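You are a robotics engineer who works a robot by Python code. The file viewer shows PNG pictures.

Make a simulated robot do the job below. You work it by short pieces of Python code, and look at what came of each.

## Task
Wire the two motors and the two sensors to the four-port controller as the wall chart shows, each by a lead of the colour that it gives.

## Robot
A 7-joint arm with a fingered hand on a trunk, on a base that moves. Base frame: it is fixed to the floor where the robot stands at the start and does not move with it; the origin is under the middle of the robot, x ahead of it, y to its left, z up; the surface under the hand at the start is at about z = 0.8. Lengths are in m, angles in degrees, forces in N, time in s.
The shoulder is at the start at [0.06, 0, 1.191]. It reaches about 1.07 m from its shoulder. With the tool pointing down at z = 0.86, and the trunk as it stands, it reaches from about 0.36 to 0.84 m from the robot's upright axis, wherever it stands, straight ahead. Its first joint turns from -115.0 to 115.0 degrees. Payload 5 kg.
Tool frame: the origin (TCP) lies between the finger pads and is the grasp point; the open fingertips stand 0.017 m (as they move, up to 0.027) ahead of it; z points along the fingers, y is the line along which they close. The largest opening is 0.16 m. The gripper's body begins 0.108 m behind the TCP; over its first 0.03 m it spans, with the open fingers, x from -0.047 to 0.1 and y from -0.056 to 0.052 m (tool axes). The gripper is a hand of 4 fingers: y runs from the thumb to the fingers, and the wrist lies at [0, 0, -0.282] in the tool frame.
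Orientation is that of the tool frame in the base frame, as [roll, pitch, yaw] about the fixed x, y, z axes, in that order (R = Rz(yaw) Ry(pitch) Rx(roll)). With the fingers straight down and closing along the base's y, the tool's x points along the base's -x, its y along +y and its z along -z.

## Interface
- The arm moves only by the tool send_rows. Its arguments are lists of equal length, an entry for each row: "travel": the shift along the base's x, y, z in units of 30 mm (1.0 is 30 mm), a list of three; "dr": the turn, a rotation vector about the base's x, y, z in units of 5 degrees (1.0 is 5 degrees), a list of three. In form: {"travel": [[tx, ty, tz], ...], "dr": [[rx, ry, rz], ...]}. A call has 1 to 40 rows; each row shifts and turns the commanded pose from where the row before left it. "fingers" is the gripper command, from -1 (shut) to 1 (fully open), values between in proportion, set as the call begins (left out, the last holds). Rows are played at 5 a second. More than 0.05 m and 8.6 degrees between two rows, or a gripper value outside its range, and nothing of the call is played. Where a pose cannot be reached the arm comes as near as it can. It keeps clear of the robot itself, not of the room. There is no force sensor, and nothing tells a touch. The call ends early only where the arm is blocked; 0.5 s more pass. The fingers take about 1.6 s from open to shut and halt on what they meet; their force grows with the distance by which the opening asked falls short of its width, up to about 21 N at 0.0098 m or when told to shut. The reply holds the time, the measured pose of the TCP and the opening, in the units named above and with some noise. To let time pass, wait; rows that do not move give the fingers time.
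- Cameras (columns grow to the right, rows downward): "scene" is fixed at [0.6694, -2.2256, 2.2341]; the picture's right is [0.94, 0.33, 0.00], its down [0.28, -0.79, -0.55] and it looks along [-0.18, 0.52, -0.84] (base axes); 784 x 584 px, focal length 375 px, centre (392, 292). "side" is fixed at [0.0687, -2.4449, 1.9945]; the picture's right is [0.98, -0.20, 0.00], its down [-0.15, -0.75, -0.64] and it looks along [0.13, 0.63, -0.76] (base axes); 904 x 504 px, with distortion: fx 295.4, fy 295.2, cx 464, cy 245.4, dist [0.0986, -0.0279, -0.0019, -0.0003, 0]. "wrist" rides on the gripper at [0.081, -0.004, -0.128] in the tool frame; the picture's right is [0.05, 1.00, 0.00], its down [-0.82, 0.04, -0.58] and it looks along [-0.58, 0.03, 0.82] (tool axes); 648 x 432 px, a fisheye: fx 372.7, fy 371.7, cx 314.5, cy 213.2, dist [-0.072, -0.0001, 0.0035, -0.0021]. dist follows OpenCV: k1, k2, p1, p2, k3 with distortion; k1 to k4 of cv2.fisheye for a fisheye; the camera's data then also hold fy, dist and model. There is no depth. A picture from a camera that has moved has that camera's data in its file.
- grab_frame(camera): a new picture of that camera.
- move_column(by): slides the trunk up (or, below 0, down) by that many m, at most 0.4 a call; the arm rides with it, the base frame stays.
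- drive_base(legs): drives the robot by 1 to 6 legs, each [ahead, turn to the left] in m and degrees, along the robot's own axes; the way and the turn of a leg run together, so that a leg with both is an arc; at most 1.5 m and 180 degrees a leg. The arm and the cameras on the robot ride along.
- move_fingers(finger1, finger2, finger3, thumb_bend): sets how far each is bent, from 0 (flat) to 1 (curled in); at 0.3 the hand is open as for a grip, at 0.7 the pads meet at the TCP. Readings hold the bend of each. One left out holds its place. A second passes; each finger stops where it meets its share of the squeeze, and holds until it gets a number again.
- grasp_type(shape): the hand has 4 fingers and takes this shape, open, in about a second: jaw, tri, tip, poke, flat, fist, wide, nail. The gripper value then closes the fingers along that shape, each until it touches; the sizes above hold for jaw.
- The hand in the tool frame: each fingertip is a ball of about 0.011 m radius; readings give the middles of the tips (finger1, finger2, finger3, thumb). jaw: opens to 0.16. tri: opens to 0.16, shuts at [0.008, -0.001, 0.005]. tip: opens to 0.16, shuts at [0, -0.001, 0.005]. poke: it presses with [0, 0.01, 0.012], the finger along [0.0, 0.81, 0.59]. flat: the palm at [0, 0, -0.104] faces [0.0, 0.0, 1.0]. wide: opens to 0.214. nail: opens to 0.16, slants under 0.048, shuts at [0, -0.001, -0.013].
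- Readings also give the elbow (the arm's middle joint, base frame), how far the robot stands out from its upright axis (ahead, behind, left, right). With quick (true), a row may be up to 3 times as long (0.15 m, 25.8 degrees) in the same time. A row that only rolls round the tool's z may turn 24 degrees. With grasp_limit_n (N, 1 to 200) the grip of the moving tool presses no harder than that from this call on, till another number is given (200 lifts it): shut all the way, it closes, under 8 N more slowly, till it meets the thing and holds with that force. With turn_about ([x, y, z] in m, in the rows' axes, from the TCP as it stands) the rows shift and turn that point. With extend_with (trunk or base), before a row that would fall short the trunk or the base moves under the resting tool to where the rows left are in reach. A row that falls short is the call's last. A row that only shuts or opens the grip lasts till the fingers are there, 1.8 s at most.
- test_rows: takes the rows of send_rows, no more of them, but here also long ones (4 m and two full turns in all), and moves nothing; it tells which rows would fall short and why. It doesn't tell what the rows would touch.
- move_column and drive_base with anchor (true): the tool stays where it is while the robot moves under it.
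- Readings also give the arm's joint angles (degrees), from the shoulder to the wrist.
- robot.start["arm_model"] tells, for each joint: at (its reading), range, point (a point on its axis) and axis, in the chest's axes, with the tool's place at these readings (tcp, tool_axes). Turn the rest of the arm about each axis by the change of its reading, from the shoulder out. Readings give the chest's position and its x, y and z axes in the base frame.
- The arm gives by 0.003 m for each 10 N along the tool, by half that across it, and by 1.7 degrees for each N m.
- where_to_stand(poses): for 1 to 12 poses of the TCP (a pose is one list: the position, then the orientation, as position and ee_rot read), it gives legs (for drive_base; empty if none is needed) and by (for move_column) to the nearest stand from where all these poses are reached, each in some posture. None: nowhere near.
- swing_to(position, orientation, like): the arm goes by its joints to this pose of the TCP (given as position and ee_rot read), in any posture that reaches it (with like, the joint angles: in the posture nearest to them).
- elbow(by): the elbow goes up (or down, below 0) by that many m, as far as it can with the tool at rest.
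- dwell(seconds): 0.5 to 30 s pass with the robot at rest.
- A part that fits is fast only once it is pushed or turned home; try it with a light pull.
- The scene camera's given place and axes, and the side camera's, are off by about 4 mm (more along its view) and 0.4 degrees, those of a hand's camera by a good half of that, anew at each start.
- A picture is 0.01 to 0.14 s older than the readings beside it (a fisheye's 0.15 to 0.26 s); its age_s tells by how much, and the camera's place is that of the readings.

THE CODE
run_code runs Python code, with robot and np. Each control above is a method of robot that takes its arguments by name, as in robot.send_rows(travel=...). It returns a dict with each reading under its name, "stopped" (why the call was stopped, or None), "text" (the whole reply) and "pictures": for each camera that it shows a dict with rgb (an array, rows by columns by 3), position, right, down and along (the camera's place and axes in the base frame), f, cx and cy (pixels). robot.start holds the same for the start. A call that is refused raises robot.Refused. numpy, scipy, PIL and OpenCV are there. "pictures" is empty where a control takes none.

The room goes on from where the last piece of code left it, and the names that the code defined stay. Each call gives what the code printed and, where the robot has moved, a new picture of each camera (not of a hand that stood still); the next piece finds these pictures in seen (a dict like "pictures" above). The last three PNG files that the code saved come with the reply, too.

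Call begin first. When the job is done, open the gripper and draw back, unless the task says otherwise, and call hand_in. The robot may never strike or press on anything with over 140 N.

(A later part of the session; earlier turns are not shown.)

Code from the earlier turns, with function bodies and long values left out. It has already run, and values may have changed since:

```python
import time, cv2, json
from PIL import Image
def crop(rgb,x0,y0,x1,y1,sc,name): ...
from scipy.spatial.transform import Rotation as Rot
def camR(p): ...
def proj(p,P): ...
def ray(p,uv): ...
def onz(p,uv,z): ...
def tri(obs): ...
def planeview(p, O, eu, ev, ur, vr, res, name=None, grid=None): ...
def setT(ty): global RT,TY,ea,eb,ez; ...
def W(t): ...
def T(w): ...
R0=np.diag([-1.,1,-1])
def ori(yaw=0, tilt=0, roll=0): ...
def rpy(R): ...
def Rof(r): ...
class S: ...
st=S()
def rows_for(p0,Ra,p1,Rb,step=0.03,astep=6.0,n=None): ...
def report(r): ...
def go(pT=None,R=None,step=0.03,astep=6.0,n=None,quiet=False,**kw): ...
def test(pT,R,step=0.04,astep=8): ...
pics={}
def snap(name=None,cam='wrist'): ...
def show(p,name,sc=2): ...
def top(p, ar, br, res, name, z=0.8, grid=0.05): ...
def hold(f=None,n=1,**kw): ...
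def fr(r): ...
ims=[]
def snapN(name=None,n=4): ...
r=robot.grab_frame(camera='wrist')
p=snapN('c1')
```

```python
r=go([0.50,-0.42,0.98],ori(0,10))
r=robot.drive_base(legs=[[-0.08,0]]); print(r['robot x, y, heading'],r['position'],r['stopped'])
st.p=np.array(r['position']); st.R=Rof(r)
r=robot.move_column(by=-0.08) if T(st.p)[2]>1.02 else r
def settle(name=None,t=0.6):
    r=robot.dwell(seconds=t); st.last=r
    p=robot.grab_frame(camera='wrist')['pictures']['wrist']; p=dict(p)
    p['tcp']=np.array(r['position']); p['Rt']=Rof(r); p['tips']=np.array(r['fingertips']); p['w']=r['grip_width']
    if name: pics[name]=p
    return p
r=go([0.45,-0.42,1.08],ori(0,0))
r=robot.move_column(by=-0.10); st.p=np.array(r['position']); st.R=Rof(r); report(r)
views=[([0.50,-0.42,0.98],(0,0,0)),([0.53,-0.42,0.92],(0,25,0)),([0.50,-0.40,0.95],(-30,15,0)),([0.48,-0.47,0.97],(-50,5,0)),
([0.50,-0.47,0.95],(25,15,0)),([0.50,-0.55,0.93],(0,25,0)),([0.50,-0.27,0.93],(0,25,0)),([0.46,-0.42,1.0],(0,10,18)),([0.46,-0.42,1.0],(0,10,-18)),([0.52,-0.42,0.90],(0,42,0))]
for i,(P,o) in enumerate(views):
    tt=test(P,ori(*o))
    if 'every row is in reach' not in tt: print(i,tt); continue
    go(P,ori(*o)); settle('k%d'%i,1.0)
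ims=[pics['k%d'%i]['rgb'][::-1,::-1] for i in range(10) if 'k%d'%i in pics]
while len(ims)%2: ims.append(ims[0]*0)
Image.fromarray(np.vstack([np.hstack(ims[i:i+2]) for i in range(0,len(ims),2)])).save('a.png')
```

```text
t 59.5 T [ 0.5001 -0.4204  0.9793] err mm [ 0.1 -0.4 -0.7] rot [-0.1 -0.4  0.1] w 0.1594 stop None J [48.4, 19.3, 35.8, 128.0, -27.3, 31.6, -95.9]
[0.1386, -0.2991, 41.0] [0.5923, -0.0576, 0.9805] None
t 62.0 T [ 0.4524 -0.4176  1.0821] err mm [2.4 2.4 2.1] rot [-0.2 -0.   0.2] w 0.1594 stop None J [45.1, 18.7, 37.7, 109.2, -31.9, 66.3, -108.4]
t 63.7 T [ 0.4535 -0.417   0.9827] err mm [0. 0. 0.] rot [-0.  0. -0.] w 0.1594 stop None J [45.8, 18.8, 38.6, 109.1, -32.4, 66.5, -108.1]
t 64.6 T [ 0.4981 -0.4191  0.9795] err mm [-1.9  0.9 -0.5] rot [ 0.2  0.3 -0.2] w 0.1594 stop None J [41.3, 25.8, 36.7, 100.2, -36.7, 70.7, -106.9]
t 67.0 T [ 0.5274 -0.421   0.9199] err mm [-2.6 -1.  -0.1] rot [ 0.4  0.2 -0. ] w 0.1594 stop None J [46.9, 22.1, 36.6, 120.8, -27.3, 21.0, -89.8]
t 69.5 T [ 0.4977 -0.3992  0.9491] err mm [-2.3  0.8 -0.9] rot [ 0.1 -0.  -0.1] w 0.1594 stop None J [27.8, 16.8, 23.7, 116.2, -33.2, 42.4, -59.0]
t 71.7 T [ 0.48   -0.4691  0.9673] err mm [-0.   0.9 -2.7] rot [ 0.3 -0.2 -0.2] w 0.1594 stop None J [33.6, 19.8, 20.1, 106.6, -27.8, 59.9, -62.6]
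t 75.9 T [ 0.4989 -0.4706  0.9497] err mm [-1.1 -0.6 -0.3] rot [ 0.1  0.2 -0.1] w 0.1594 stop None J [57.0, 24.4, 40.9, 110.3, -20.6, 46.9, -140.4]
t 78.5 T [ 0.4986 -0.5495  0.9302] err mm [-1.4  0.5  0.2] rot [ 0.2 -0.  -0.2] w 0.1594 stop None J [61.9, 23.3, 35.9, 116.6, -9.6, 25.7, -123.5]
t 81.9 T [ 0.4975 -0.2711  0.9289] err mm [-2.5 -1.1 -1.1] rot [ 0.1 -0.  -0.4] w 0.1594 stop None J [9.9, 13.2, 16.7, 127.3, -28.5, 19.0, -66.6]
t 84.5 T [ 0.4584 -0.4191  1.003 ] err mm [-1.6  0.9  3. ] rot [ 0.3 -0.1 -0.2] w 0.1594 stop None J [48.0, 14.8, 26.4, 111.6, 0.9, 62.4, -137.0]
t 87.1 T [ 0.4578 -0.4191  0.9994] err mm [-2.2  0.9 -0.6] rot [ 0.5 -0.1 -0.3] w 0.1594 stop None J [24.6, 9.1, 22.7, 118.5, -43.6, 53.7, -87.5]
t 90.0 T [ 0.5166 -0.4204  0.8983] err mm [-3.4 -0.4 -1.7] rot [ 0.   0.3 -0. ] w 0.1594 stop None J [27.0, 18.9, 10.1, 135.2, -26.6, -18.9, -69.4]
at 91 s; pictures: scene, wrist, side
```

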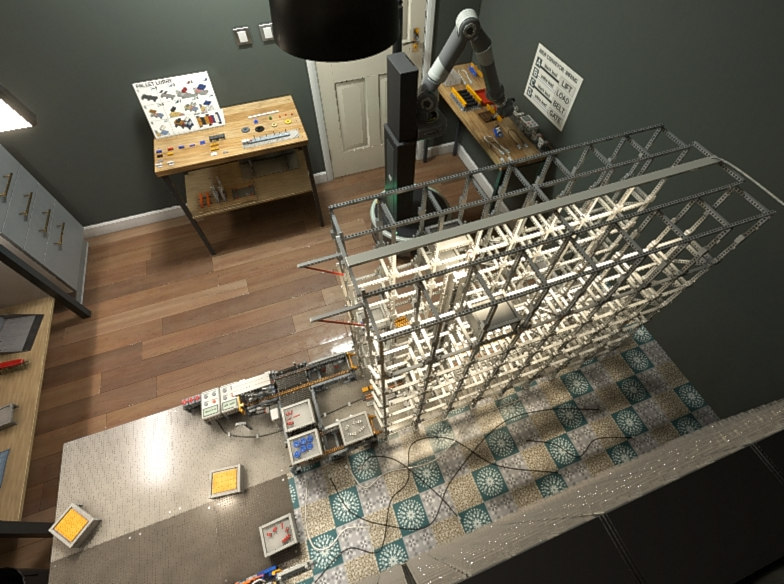

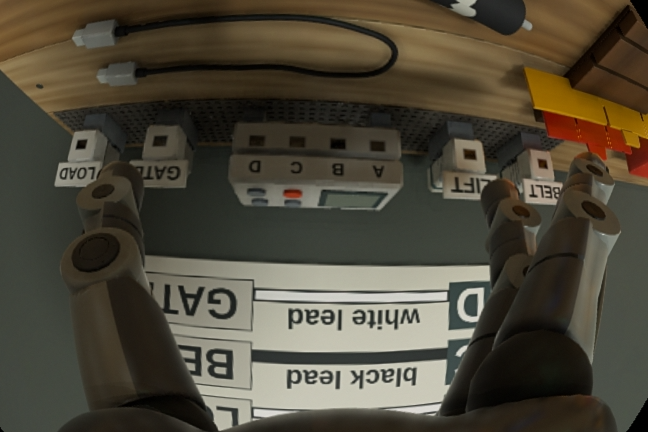

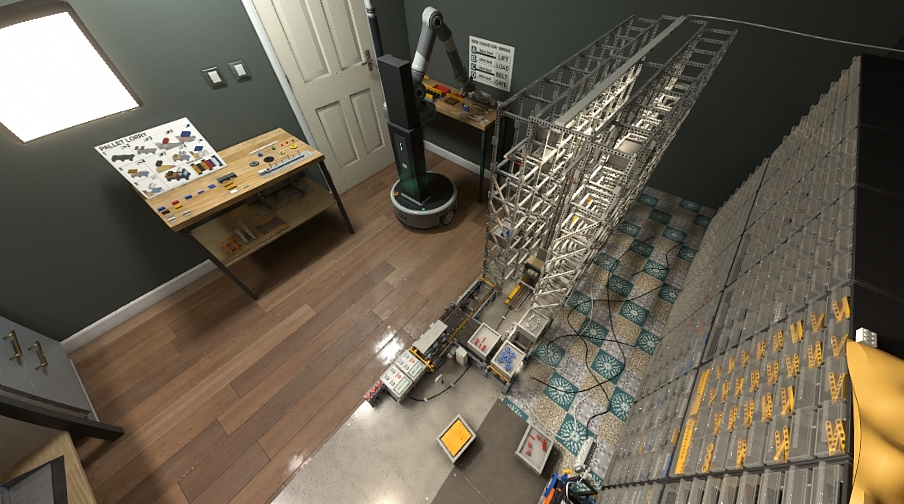

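```python
ims=[pics['k%d'%i]['rgb'][::-1,::-1] for i in range(10)]
Image.fromarray(np.vstack([np.hstack(ims[i:i+2]) for i in range(0,6,2)])).save('a.png')
def front(p,a,br,zr,res,name=None,grid=None):
    return planeview(p,ea*a,-eb,ez,(-br[1],-br[0]),zr,res,name,grid)
p=pics['k9']; crop(p['rgb'][::-1,::-1],230,210,430,340,6.4,'b.png')
print([T(tri([(pics['k9'],uv1),(pics['c1'],uv2)])[0]) for uv1,uv2 in [((257,141),(255,162)),((378,146),(378,167))]])
ims=[np.asarray(front(pics['k%d'%i],0.612,(-0.66,-0.18),(0.80,0.88),0.0004,grid=0.02)) for i in [0,1,2,4,9]]
Image.fromarray(np.vstack(ims)).save('c.png')
```

```text
[array([ 0.59644662, -0.45739473,  0.84225777]), array([ 0.59735142, -0.37713432,  0.84142794])]
at 91 s; pictures: a.png, b.png, c.png
```

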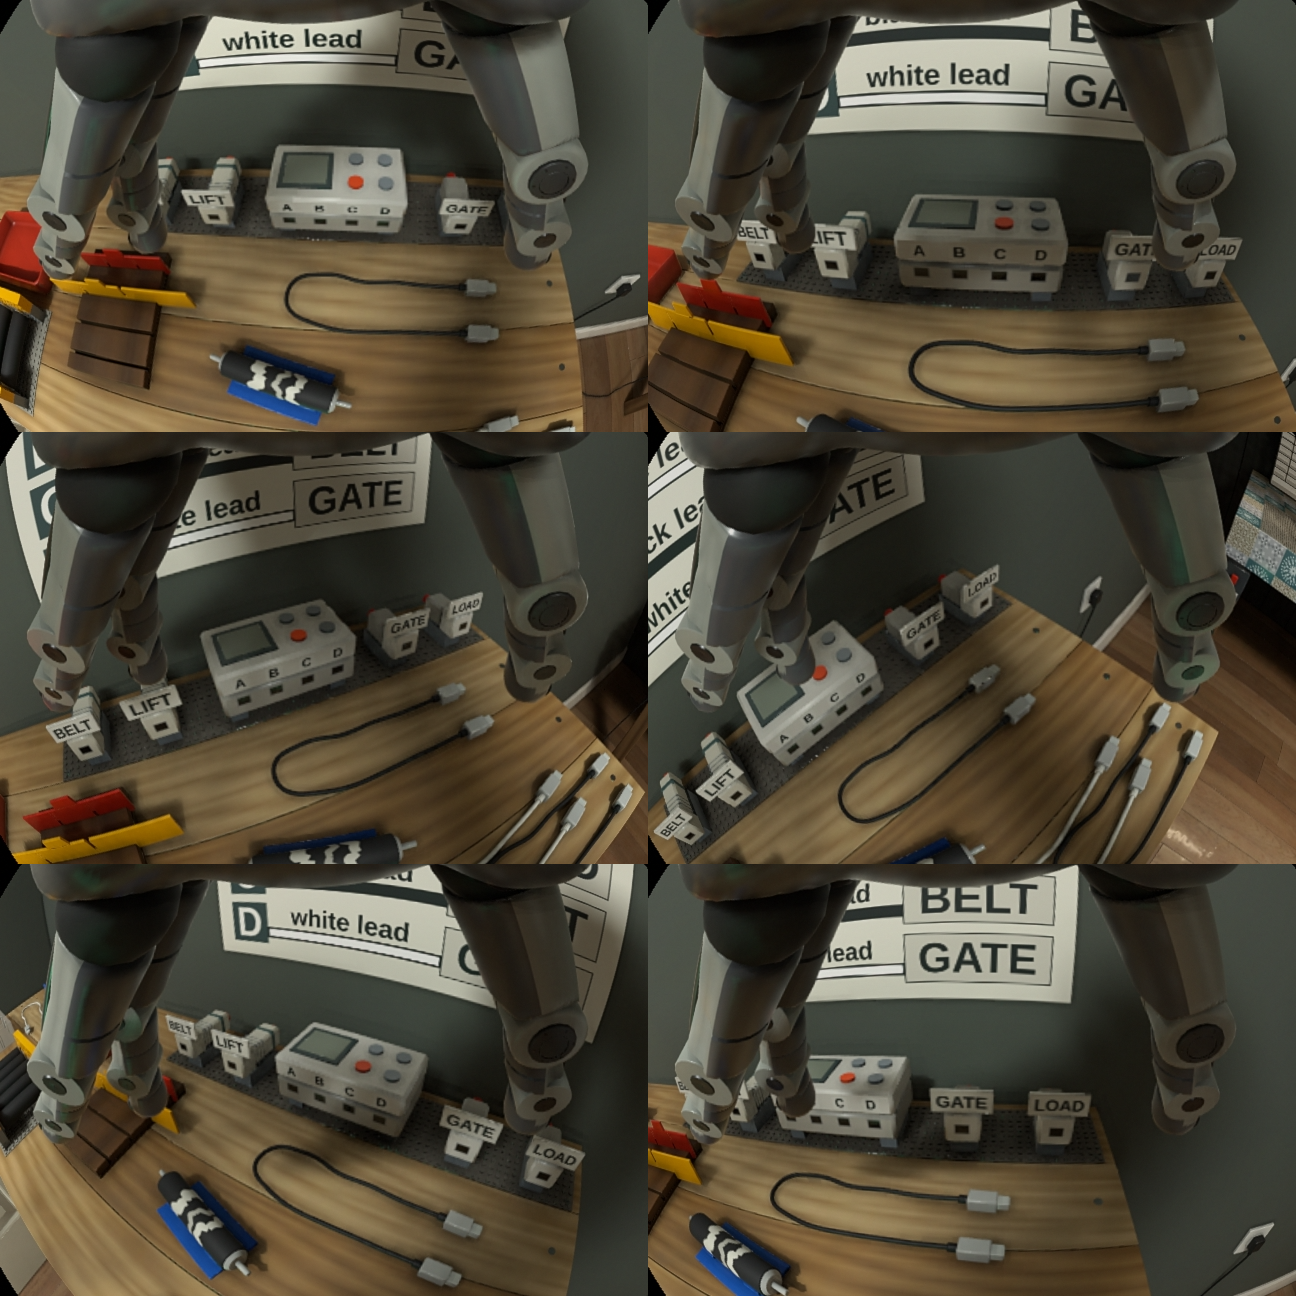

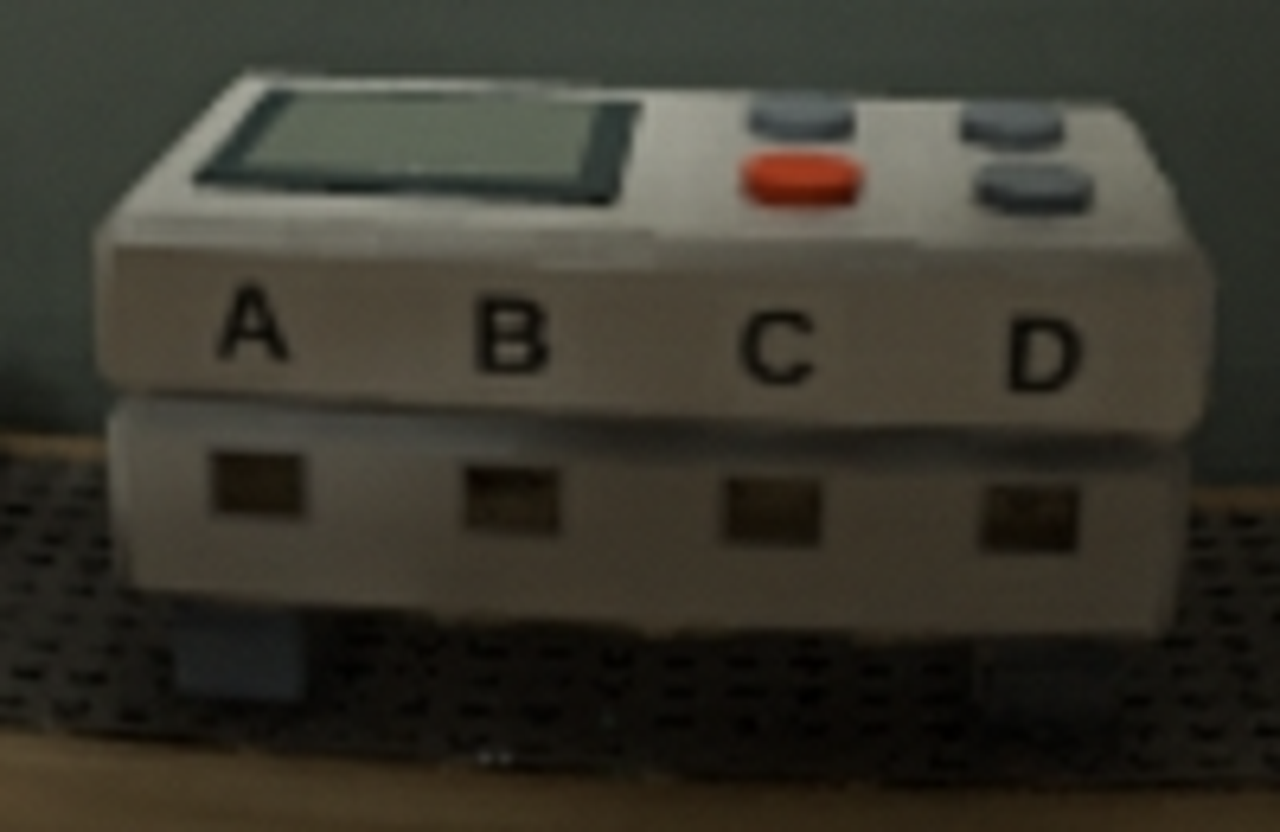

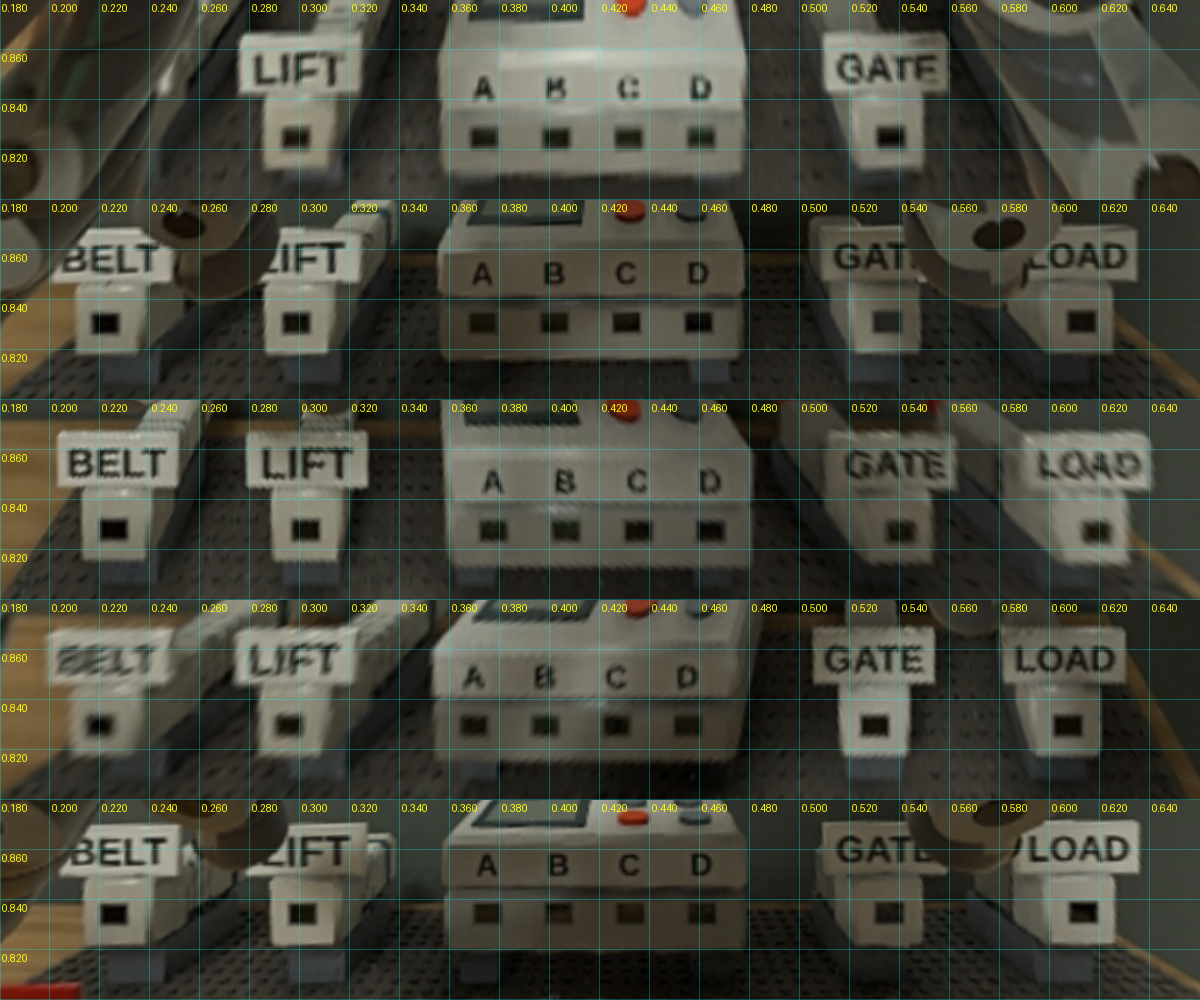

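```python
from scipy.optimize import least_squares
mask=np.ones((432,648),np.uint8)
for poly in [[(0,0),(648,0),(648,45),(0,45)],[(15,0),(215,0),(165,150),(172,258),(130,258),(75,285),(22,285),(22,190),(50,60)],[(420,0),(600,0),(595,200),(577,265),(500,275),(490,150)]]:
    cv2.fillPoly(mask,[np.array(poly)],0)
mask=mask[::-1,::-1].copy()
def rect(p,O,eu,ev,ur,vr,res):
    us=np.arange(ur[0],ur[1],res); vs=np.arange(vr[1],vr[0],-res)
    U,V=np.meshgrid(us,vs); P=np.asarray(O)+U[...,None]*np.asarray(eu)+V[...,None]*np.asarray(ev)
    m=proj(p,P).astype(np.float32)
    g=cv2.cvtColor(np.asarray(p['rgb']),cv2.COLOR_RGB2GRAY).astype(np.float32)
    return cv2.remap(g,m[...,0],m[...,1],cv2.INTER_CUBIC), cv2.remap(mask,m[...,0],m[...,1],cv2.INTER_NEAREST)
names=['k%d'%i for i in range(10)]
def tracks_on(P,O,eu,ev,ur,vr,res,refs,h,sr,nmax,pts=None,thr=0.88):
    im={n:rect(P[n],O,eu,ev,ur,vr,res) for n in P}
    def X(x,y): return np.asarray(O)+(ur[0]+x*res)*np.asarray(eu)+(vr[1]-y*res)*np.asarray(ev)
    out=[];done=[]
    for ref in refs:
        g,m=im[ref]; me=cv2.erode(m,np.ones((2*h+1,2*h+1),np.uint8),borderValue=0)
        if pts is None:
            c=cv2.goodFeaturesToTrack(cv2.GaussianBlur(g,(0,0),1.5),nmax,0.02,h,mask=me,blockSize=9)
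            c=[] if c is None else c[:,0]
        else: c=[((u-ur[0])/res,(vr[1]-v)/res) for u,v in pts]
        for x,y in c:
            x=int(round(x));y=int(round(y))
            if not me[y,x] or any(np.hypot(x-a,y-b)<h for a,b in done): continue
            if x<h+sr or y<h+sr or x>=g.shape[1]-h-sr or y>=g.shape[0]-h-sr: continue
            t=g[y-h:y+h+1,x-h:x+h+1]; ob={}
            for n in P:
                g2,m2=im[n]
                cc=cv2.matchTemplate(g2[y-h-sr:y+h+sr+1,x-h-sr:x+h+sr+1],t,cv2.TM_CCOEFF_NORMED)
                j,i=np.unravel_index(cc.argmax(),cc.shape)
                if cc[j,i]<thr or min(i,j)==0 or max(i,j)==2*sr: continue
                if not m2[y+j-sr-h:y+j-sr+h+1,x+i-sr-h:x+i-sr+h+1].all(): continue
                dx=0.5*(cc[j,i-1]-cc[j,i+1])/(cc[j,i-1]-2*cc[j,i]+cc[j,i+1]); dy=0.5*(cc[j-1,i]-cc[j+1,i])/(cc[j-1,i]-2*cc[j,i]+cc[j+1,i])
                ob[n]=proj(P[n],X(x+i-sr+dx,y+j-sr+dy))
            if len(ob)>=3: out.append((X(x,y),ob)); done.append((x,y))
    return out
P={n:pics[n] for n in names}
trk=[]
a1=tracks_on(P,ea*0.600,-eb,ez,(0.17,0.66),(0.81,0.90),0.0004,['k1','k5','k6'],16,14,60)
a1=[t for t in a1 if 0.83<t[0][2]<0.875]
a2=tracks_on(P,ea*0.716,-eb,ez,(0.15,0.66),(0.88,1.1),0.0006,['k9','k5','k6'],16,14,60)
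a3=tracks_on(P,ez*0.80,-eb,ea,(0.25,0.70),(0.42,0.62),0.0005,['k0','k3'],16,12,40)
print(len(a1),len(a2),len(a3))
trk=a1+a2+a3
def corr(p,x):
    q=dict(p); R=camR(p); q['position']=p['position']+R.T@x[:3]
    R2=Rot.from_rotvec(x[3:6]).as_matrix()@R; q['right'],q['down'],q['along']=R2
    return q
def ba(trk,P,x0=np.zeros(6)):
    def res(x,full=False):
        Q={n:corr(P[n],x) for n in P}; out=[];Xs=[]
        for X0,ob in trk:
            A=np.zeros((3,3)); b=np.zeros(3); D=[]
            for n in ob:
                d=rays[id(ob),n]@camR(Q[n]); w=1/np.sum((X0-Q[n]['position'])**2); M=(np.eye(3)-np.outer(d,d)); A+=w*M; b+=w*M@Q[n]['position']; D.append((d,n))
            X=np.linalg.solve(A,b); Xs.append(X)
            for d,n in D:
                v=X-Q[n]['position']; v/=np.linalg.norm(v); out.append((camR(Q[n])@(v-d))*372)
        return (out,Xs) if full else np.concatenate([np.ravel(out),x[:3]/0.002*0.3,x[3:6]/0.004*0.3])
    rays={(id(ob),n):camR(P[n])@ray(P[n],uv) for X0,ob in trk for n,uv in ob.items()}
    sol=least_squares(res,x0,loss='soft_l1',f_scale=0.3,x_scale=[1e-3]*6)
    return sol,res
sol,res=ba(trk,P)
print('x mm',sol.x[:3]*1000,'deg',np.degrees(sol.x[3:]))
for x in [np.zeros(6),sol.x]:
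    o,Xs=res(x,True); e=np.linalg.norm(o,axis=1); print(np.median(e),np.percentile(e,90))
print('sd',np.sqrt(np.diag(np.linalg.inv(sol.jac.T@sol.jac)))*0.3*1000)
Xs=np.array([T(x) for x in Xs])
print(np.round(Xs[:len(a1)],4)); print(np.round(np.median(Xs[len(a1):len(a1)+len(a2)],0),4)); print(np.round(Xs[len(a1)+len(a2):],4))
```

```text
65 47 36
x mm [-0.02122323 -1.29399639 -2.44372908] deg [ 0.02071523 -0.2987832  -0.23575093]
1.0718084858153536 1.9674544177577142
0.5991808607253524 1.220017801821864
sd [0.12232365 0.14966833 0.07532736 0.34894579 0.31934438 0.23335798]
[[ 0.6057 -0.3137  0.8552]
 [ 0.6057 -0.3136  0.8648]
 [ 0.6057 -0.3078  0.8598]
 [ 0.6037 -0.3051  0.8394]
 [ 0.6039 -0.2968  0.8334]
 [ 0.6039 -0.3116  0.8261]
 [ 0.603  -0.4333  0.8342]
 [ 0.603  -0.4534  0.834 ]
 [ 0.6059 -0.3233  0.8521]
 [ 0.6032 -0.4257  0.834 ]
 [ 0.6053 -0.2892  0.8244]
 [ 0.6029 -0.4612  0.834 ]
 [ 0.6022 -0.6088  0.8341]
 [ 0.6024 -0.5259  0.8339]
 [ 0.6019 -0.6004  0.8344]
 [ 0.6029 -0.4568  0.8535]
 [ 0.6045 -0.517   0.8594]
 [ 0.6033 -0.3734  0.8591]
 [ 0.6037 -0.4295  0.8543]
 [ 0.6032 -0.4009  0.8586]
 [ 0.6048 -0.6272  0.8697]
 [ 0.6044 -0.5268  0.8583]
 [ 0.6027 -0.4054  0.8346]
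 [ 0.6023 -0.5343  0.8337]
 [ 0.6029 -0.3978  0.8346]
 [ 0.6033 -0.371   0.8527]
 [ 0.6033 -0.5414  0.8251]
 [ 0.6027 -0.6157  0.8253]
 [ 0.604  -0.5196  0.8246]
 [ 0.6075 -0.3569  0.8599]
 [ 0.605  -0.5073  0.8526]
 [ 0.6032 -0.3696  0.834 ]
 [ 0.6032 -0.4643  0.8406]
 [ 0.6031 -0.3778  0.8341]
 [ 0.6036 -0.4717  0.8457]
 [ 0.6082 -0.4784  0.8595]
 [ 0.6056 -0.3562  0.8481]
 [ 0.6031 -0.4496  0.8408]
 [ 0.6069 -0.3051  0.8487]
 [ 0.605  -0.5268  0.864 ]
 [ 0.6048 -0.5355  0.8636]
 [ 0.6052 -0.5421  0.8635]
 [ 0.6043 -0.6269  0.8525]
 [ 0.6024 -0.5339  0.8396]
 [ 0.6053 -0.6192  0.8573]
 [ 0.606  -0.5459  0.8484]
 [ 0.605  -0.5984  0.8611]
 [ 0.605  -0.6091  0.8637]
 [ 0.6026 -0.5262  0.8394]
 [ 0.602  -0.6004  0.8401]
 [ 0.6053 -0.6163  0.8639]
 [ 0.6044 -0.6195  0.8493]
 [ 0.6051 -0.5893  0.858 ]
 [ 0.6034 -0.5031  0.8634]
 [ 0.6024 -0.5934  0.8272]
 [ 0.6037 -0.5257  0.865 ]
 [ 0.6037 -0.5438  0.8503]
 [ 0.606  -0.3015  0.8628]
 [ 0.6056 -0.2954  0.8666]
 [ 0.6057 -0.2213  0.8383]
 [ 0.6055 -0.2297  0.8384]
 [ 0.6043 -0.2965  0.8392]
 [ 0.6021 -0.5865  0.8504]
 [ 0.6027 -0.5801  0.8544]
 [ 0.6028 -0.3773  0.8398]]
[ 0.7097 -0.4011  0.9515]
[[ 0.4558 -0.3538  0.8233]
 [ 0.4467 -0.3846  0.8239]
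 [ 0.443  -0.4228  0.823 ]
 [ 0.4718 -0.3275  0.8235]
 [ 0.4431 -0.3937  0.823 ]
 [ 0.4449 -0.4338  0.8177]
 [ 0.4747 -0.3183  0.8209]
 [ 0.5154 -0.6625  0.7998]
 [ 0.4548 -0.4234  0.8221]
 [ 0.5097 -0.5631  0.8108]
 [ 0.5144 -0.5372  0.8106]
 [ 0.4354 -0.6656  0.8002]
 [ 0.465  -0.6411  0.8007]
 [ 0.5024 -0.5347  0.8079]
 [ 0.5576 -0.537   0.8097]
 [ 0.5495 -0.5404  0.8092]
 [ 0.5596 -0.6371  0.8017]
 [ 0.526  -0.292   0.8058]
 [ 0.5494 -0.5673  0.808 ]
 [ 0.5133 -0.5557  0.8106]
 [ 0.5593 -0.5635  0.809 ]
 [ 0.4803 -0.3337  0.8224]
 [ 0.5152 -0.4087  0.8016]
 [ 0.501  -0.5541  0.8038]
 [ 0.5469 -0.3712  0.8024]
 [ 0.5512 -0.556   0.8046]
 [ 0.6059 -0.6531  0.8005]
 [ 0.5156 -0.4001  0.802 ]
 [ 0.5655 -0.551   0.8025]
 [ 0.5253 -0.6609  0.8003]
 [ 0.5565 -0.3714  0.8024]
 [ 0.5636 -0.4485  0.802 ]
 [ 0.5312 -0.3755  0.8024]
 [ 0.6128 -0.591   0.7926]
 [ 0.6039 -0.5165  0.8034]
 [ 0.5474 -0.6606  0.8014]]
at 91 s; pictures: none, as the robot has not moved
```

```python
def ba2(trk,P,x0,sp=0.0003,sr=np.radians(0.08),spx=0.25):
    N=list(P); idx={n:i for i,n in enumerate(N)}
    ti=[];vi=[];D=[]
    for k,(X0,ob) in enumerate(trk):
        for n,uv in ob.items(): ti.append(k); vi.append(idx[n]); D.append(camR(P[n])@ray(P[n],uv))
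    ti=np.array(ti);vi=np.array(vi);D=np.array(D); X0=np.array([t[0] for t in trk])
    def cams(x): return {n:corr(corr(P[n],x[:6]),x[6+6*i:12+6*i]) for i,n in enumerate(N)}
    def res(x,full=False):
        Q=cams(x); Rs=np.array([camR(Q[n]) for n in N])[vi]; C=np.array([Q[n]['position'] for n in N])[vi]
        d=np.einsum('ni,nij->nj',D,Rs); w=1/np.sum((X0[ti]-C)**2,1)
        M=(np.eye(3)-d[:,:,None]*d[:,None,:])*w[:,None,None]
        A=np.zeros((len(trk),3,3)); b=np.zeros((len(trk),3)); np.add.at(A,ti,M); np.add.at(b,ti,np.einsum('nij,nj->ni',M,C))
        X=np.linalg.solve(A,b[...,None])[...,0]
        v=X[ti]-C; v/=np.linalg.norm(v,axis=1)[:,None]; e=(np.einsum('nij,nj->ni',Rs,v)-D)*372
        if full: return e,X,Q
        en=np.linalg.norm(e,axis=1,keepdims=True)/spx
        e=e/spx*np.sqrt(np.log1p(en**2/2)*2/np.maximum(en**2,1e-9))
        y=x[6:].reshape(-1,6)
        return np.concatenate([e.ravel(),x[:3]/0.002,x[3:6]/0.004,(y[:,:3]/sp).ravel(),(y[:,3:]/sr).ravel()])
    sol=least_squares(res,np.concatenate([x0,np.zeros(6*len(N))]),x_scale=1e-3)
    return sol,res(sol.x,True)
P0={n:corr(pics[n],sol.x) for n in names}
a1=tracks_on(P0,ea*0.603,-eb,ez,(0.17,0.66),(0.81,0.90),0.0004,['k1','k5','k6'],16,8,60); a1=[t for t in a1 if 0.828<t[0][2]<0.868]
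a2=tracks_on(P0,ea*0.710,-eb,ez,(0.15,0.66),(0.88,1.1),0.0006,['k9','k5','k6'],16,8,60)
a3=tracks_on(P0,ez*0.80,-eb,ea,(0.25,0.70),(0.42,0.62),0.0005,['k0','k3'],16,6,60)
trk=a1+a2+a3
sol2,(e,Xs,Q)=ba2(trk,P,sol.x)
print('x mm',sol2.x[:3]*1000,'deg',np.degrees(sol2.x[3:6])); en=np.linalg.norm(e,axis=1); print(np.median(en),np.percentile(en,90))
y=sol2.x[6:].reshape(-1,6); print(np.round(y[:,:3]*1000,2),np.round(np.degrees(y[:,3:]),3))
print('sd',np.sqrt(np.diag(np.linalg.inv(sol2.jac.T@sol2.jac)))[:6]*1000)
HE=sol2.x[:6].copy()
XT=np.array([T(x) for x in Xs]); w_=XT[len(a1):len(a1)+len(a2)]
print('wall fit',np.linalg.lstsq(np.c_[np.ones(len(w_)),w_[:,1]+0.41,w_[:,2]-0.95],w_[:,0],rcond=None)[0])
print(np.round(XT[:len(a1)][XT[:len(a1),2]<0.843],4))
def stack(Qs,O,eu,ev,ur,vr,res):
    acc=0;ws=0
    for q in Qs:
        us=np.arange(ur[0],ur[1],res); vs=np.arange(vr[1],vr[0],-res)
        U,V=np.meshgrid(us,vs); Pp=np.asarray(O)+U[...,None]*np.asarray(eu)+V[...,None]*np.asarray(ev)
        m=proj(q,Pp).astype(np.float32)
        im=cv2.remap(np.asarray(q['rgb']),m[...,0],m[...,1],cv2.INTER_CUBIC).astype(float); w=cv2.remap(mask,m[...,0],m[...,1],cv2.INTER_NEAREST)[...,None].astype(float)
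        acc=acc+im*w; ws=ws+w
    return np.clip(acc/np.maximum(ws,1e-6),0,255).astype(np.uint8)
im=stack([Q[n] for n in ['k1','k2','k4','k5','k6','k9']],ea*0.603,-eb,ez,(0.18,0.66),(0.81,0.88),0.0002)
Image.fromarray(np.clip(np.vstack([im[:,:1200],im[:,1200:2400]])*1.5,0,255).astype(np.uint8)).save('a.png')
```

```text
x mm [-0.47737827 -1.25093724 -2.53111118] deg [ 0.06328182 -0.32346054 -0.15283184]
0.15683938200912506 0.7626903160447738
[[-0.04  0.26  0.34]
 [-0.09  0.26  0.42]
 [-0.08  0.18 -0.09]
 [-0.25 -0.13 -0.22]
 [-0.34 -0.11 -0.69]
 [ 0.37 -0.04  0.1 ]
 [-0.01 -0.01  0.09]
 [-0.02  0.03  0.16]
 [-0.07 -0.35 -0.04]
 [ 0.52 -0.11 -0.14]] [[ 0.043  0.004 -0.033]
 [ 0.021  0.08  -0.028]
 [ 0.069 -0.011  0.049]
 [ 0.053  0.     0.031]
 [-0.03   0.049 -0.007]
 [-0.005 -0.055 -0.077]
 [-0.107 -0.023 -0.029]
 [-0.017 -0.01   0.011]
 [-0.038  0.038  0.042]
 [ 0.018 -0.112  0.023]]
sd [0.34418847 0.44803091 0.47005816 1.20818922 1.09965408 1.19301303]
wall fit [ 0.70974487  0.00742738 -0.00984374]
[[ 0.6041 -0.297   0.8334]
 [ 0.6039 -0.3055  0.8396]
 [ 0.603  -0.4336  0.8343]
 [ 0.6031 -0.4539  0.8343]
 [ 0.6032 -0.4258  0.8342]
 [ 0.6025 -0.6094  0.8343]
 [ 0.603  -0.4615  0.8343]
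 [ 0.6027 -0.5261  0.8341]
 [ 0.6021 -0.6003  0.8346]
 [ 0.6027 -0.5259  0.8401]
 [ 0.6031 -0.4061  0.8344]
 [ 0.6026 -0.5343  0.8343]
 [ 0.6032 -0.3979  0.8343]
 [ 0.6035 -0.3701  0.834 ]
 [ 0.6032 -0.4645  0.8412]
 [ 0.6034 -0.3781  0.8341]
 [ 0.6027 -0.5346  0.84  ]
 [ 0.6022 -0.6007  0.8405]
 [ 0.6052 -0.2217  0.8382]
 [ 0.6049 -0.2303  0.8386]
 [ 0.6043 -0.297   0.8391]]
at 91 s; pictures: a.png
```

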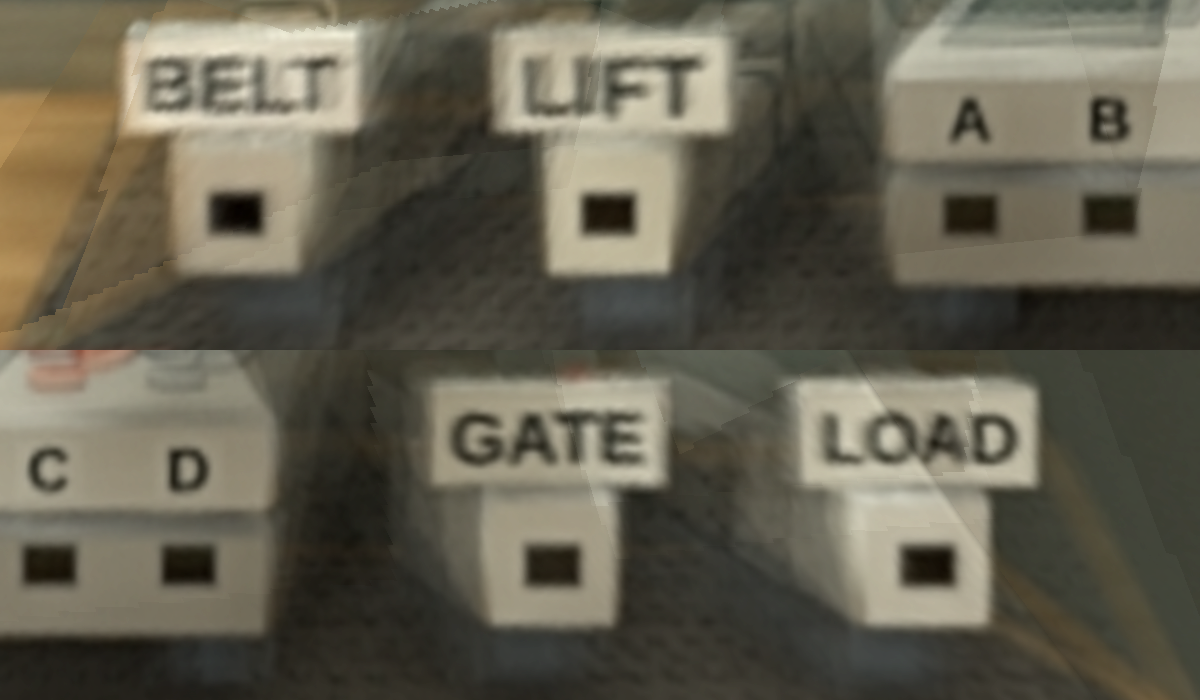

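```python
setT(np.radians(39.3))
XT=np.array([T(x) for x in Xs]); f_=XT[:len(a1)][XT[:len(a1),2]<0.843]; AF=np.median(f_[:,0]); print(AF,np.round(f_[:,0]-AF,4))
im=stack([Q[n] for n in ['k1','k2','k4','k5','k6','k9']],ea*AF,-eb,ez,(0.18,0.66),(0.82,0.85),0.0002)
g=im.astype(float).mean(2); PORT={}
for nm,u0 in zip(['BELT','LIFT','A','B','C','D','GATE','LOAD'],[0.223,0.2975,0.370,0.398,0.426,0.4535,0.5265,0.601]):
    x=int((u0-0.18)/0.0002); y=int((0.85-0.837)/0.0002); sub=g[y-30:y+31,x-40:x+41]
    lo=np.median(sub[22:39,28:53]); hi=np.median(np.r_[sub[:,0],sub[:,-1],sub[-1]]); m=sub<(lo+hi)/2
    n_,lab=cv2.connectedComponents(m.astype(np.uint8)); m=lab==lab[30,40]; yy,xx=np.nonzero(m)
    PORT[nm]=np.array([AF,-(0.18+(x-40+xx.mean())*0.0002),0.85-(y-30+yy.mean())*0.0002])
    print(nm,np.round(PORT[nm],4),round(xx.std()*12**.5*0.2,2),round(yy.std()*12**.5*0.2,2))
def sync():
    r=st.last; st.p=np.array(r['position']); st.R=Rof(r)
def settle(name=None,t=0.6,resync=False):
    r=robot.dwell(seconds=t); st.last=r
    p=robot.grab_frame(camera='wrist')['pictures']['wrist']; p=corr(p,HE)
    p['tcp']=np.array(r['position']); p['Rt']=Rof(r); p['tips']=np.array(r['fingertips']); p['w']=r['grip_width']
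    if name: pics[name]=p
    if resync: sync()
    return p
sync()
go([0.50,-0.48,0.95],ori(0,10))
go([0.52,-0.56,0.88],ori(-90,0)); p=settle('p1',1.0); report(st.last)
top(p,(0.47,0.59),(-0.60,-0.48),0.00012,'a.png',z=0.811,grid=0.01)
```

```text
0.6062730250978967 [-0.0001 -0.0002 -0.0002 -0.0001 -0.0001  0.0004 -0.0001  0.0001  0.
  0.0001 -0.0004  0.0001 -0.0003 -0.0002  0.0001 -0.0002  0.0001  0.0001
  0.0005  0.0002  0.    ]
BELT [ 0.6063 -0.2218  0.8359] 10.32 7.53
LIFT [ 0.6063 -0.2969  0.8363] 10.58 7.87
A [ 0.6063 -0.3698  0.8365] 10.38 7.68
B [ 0.6063 -0.3976  0.8368] 10.46 7.74
C [ 0.6063 -0.4255  0.8368] 10.24 7.57
D [ 0.6063 -0.4534  0.8369] 10.35 7.6
GATE [ 0.6063 -0.5261  0.8372] 10.68 8.1
LOAD [ 0.6063 -0.6006  0.8376] 10.41 7.91
t 93.1 T [ 0.5007 -0.4795  0.9499] err mm [ 0.7  0.5 -0.1] rot [ 0.3 -0.5 -0.1] w 0.1594 stop None J [68.4, 33.1, 60.9, 108.8, -50.8, 56.4, -95.0]
t 96.9 T [ 0.5196 -0.558   0.8793] err mm [-0.4  2.  -0.7] rot [-0.2 -0.1 -0.3] w 0.1594 stop None J [49.7, 41.3, 34.0, 92.5, -44.4, 63.8, -21.9]
t 97.9 T [ 0.5196 -0.5581  0.8792] err mm [-0.4  1.9 -0.8] rot [-0.2  0.  -0.3] w 0.1585 stop None J [49.7, 41.3, 34.0, 92.5, -44.4, 63.9, -22.0]
at 98 s; pictures: scene, wrist, side, a.png
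```

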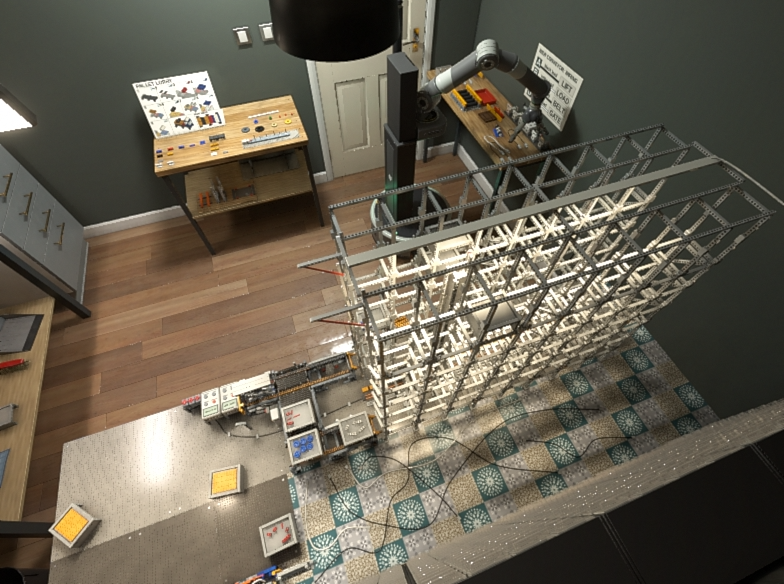

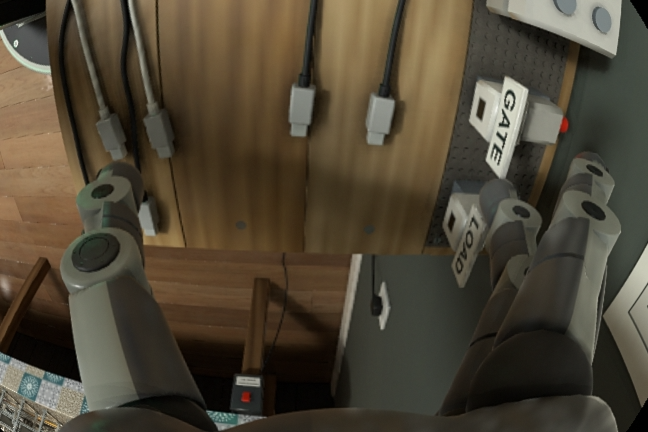

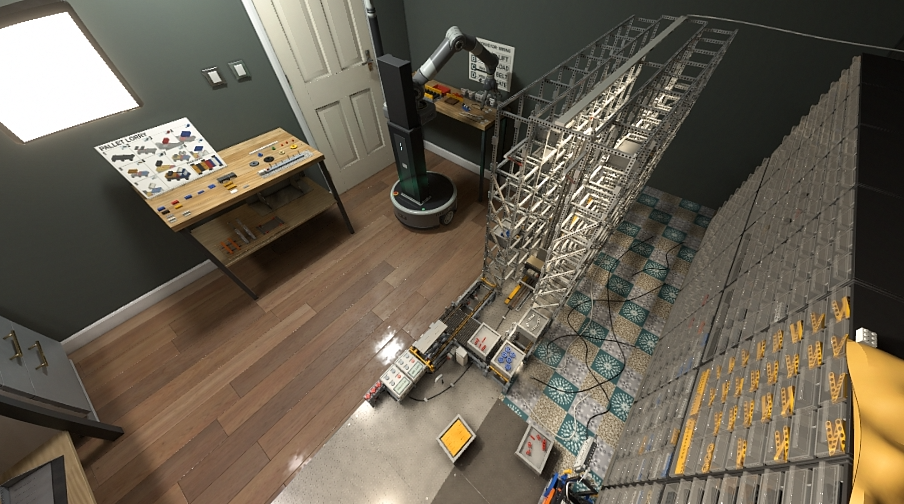

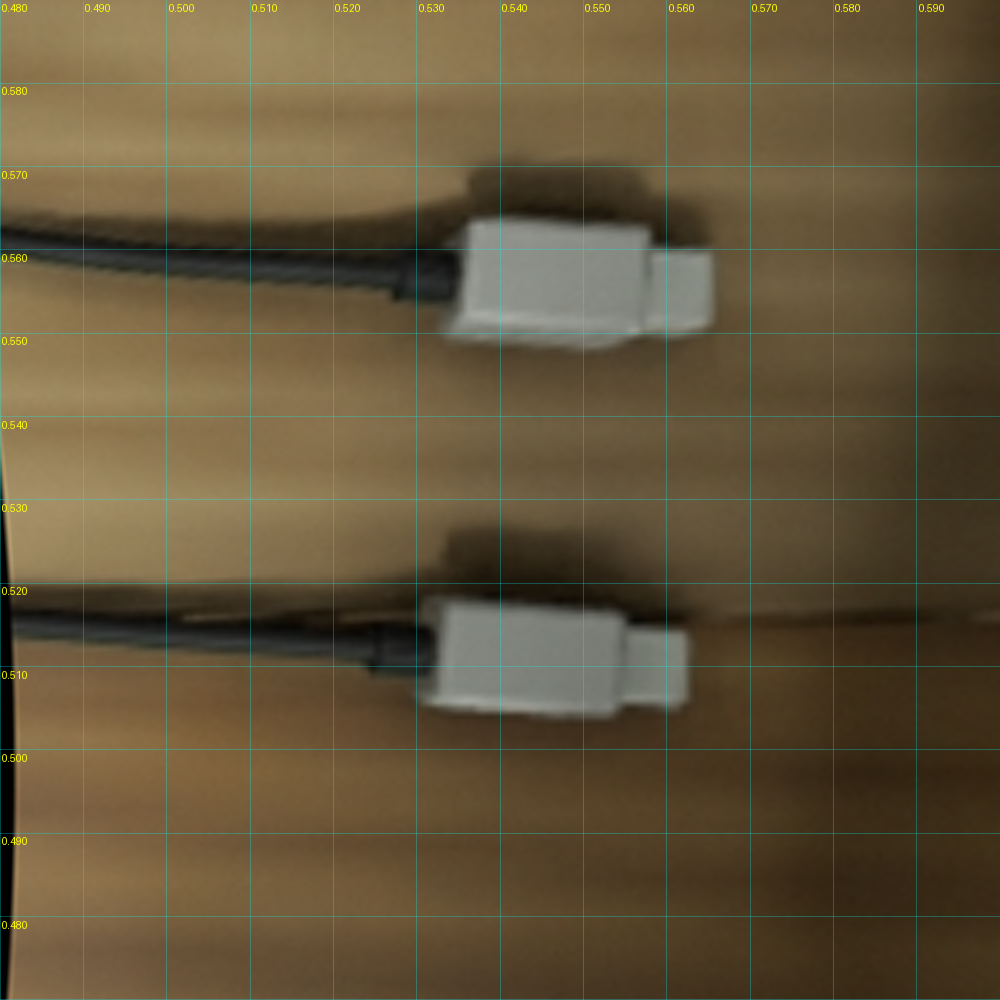

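```python
sync(); P_=T(st.p); go([P_[0],P_[1],0.96]); go([0.48,-0.52,0.98],ori(-90,0))
def toolview(p,x,name=None,yr=(-0.09,0.14),zr=(-0.07,0.03),res=0.0002,grid=0.01):
    Rt=p['Rt']; # picture right = -y tool, up = -z tool
    return planeview(p,p['tcp']+Rt[:,0]*x,-Rt[:,1],-Rt[:,2],(-yr[1],-yr[0]),(-zr[1],-zr[0]),res,name,grid)
ims=[]
for f in [-0.70,-0.84]:
    r=hold(f,4); p=settle('tip%.2f'%f); fr(st.last)
    ims.append(np.asarray(toolview(p,0.0,yr=(-0.09,0.09),zr=(-0.06,0.03),res=0.00015)))
Image.fromarray(np.vstack(ims)).save('a.png')
ims=[]
for f in [-0.70,-0.84]:
    ims.append(np.asarray(toolview(pics['tip%.2f'%f],0.011,yr=(-0.09,0.09),zr=(-0.06,0.03),res=0.00015)))
Image.fromarray(np.vstack(ims)).save('b.png')
```

```text
t 98.9 T [ 0.5207 -0.5604  0.9598] err mm [ 1.1 -2.3 -0.2] rot [ 0.1 -0.1  0.1] w 0.1595 stop None J [51.0, 35.6, 36.2, 88.6, -43.7, 74.4, -28.6]
t 99.7 T [ 0.4793 -0.5219  0.98  ] err mm [-0.7 -1.9  0. ] rot [-0.2 -0.2 -0.2] w 0.1595 stop None J [53.7, 27.1, 38.7, 98.9, -39.1, 71.1, -26.5]
w 0.0242 bend [0.01, 0.64, 0.01, 0.64] tips [[0.031, 0.1247, -0.0155], [0.0, 0.0219, 0.0056], [-0.03, 0.125, -0.015], [0.0004, -0.0237, 0.0037]] None
w 0.0147 bend [0.02, 0.67, 0.02, 0.66] tips [[0.0296, 0.1232, -0.0129], [0.0004, 0.0167, 0.0062], [-0.0304, 0.1233, -0.0125], [0.0001, -0.0193, 0.0036]] None
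at 106 s; pictures: scene, wrist, side, a.png, b.png
```

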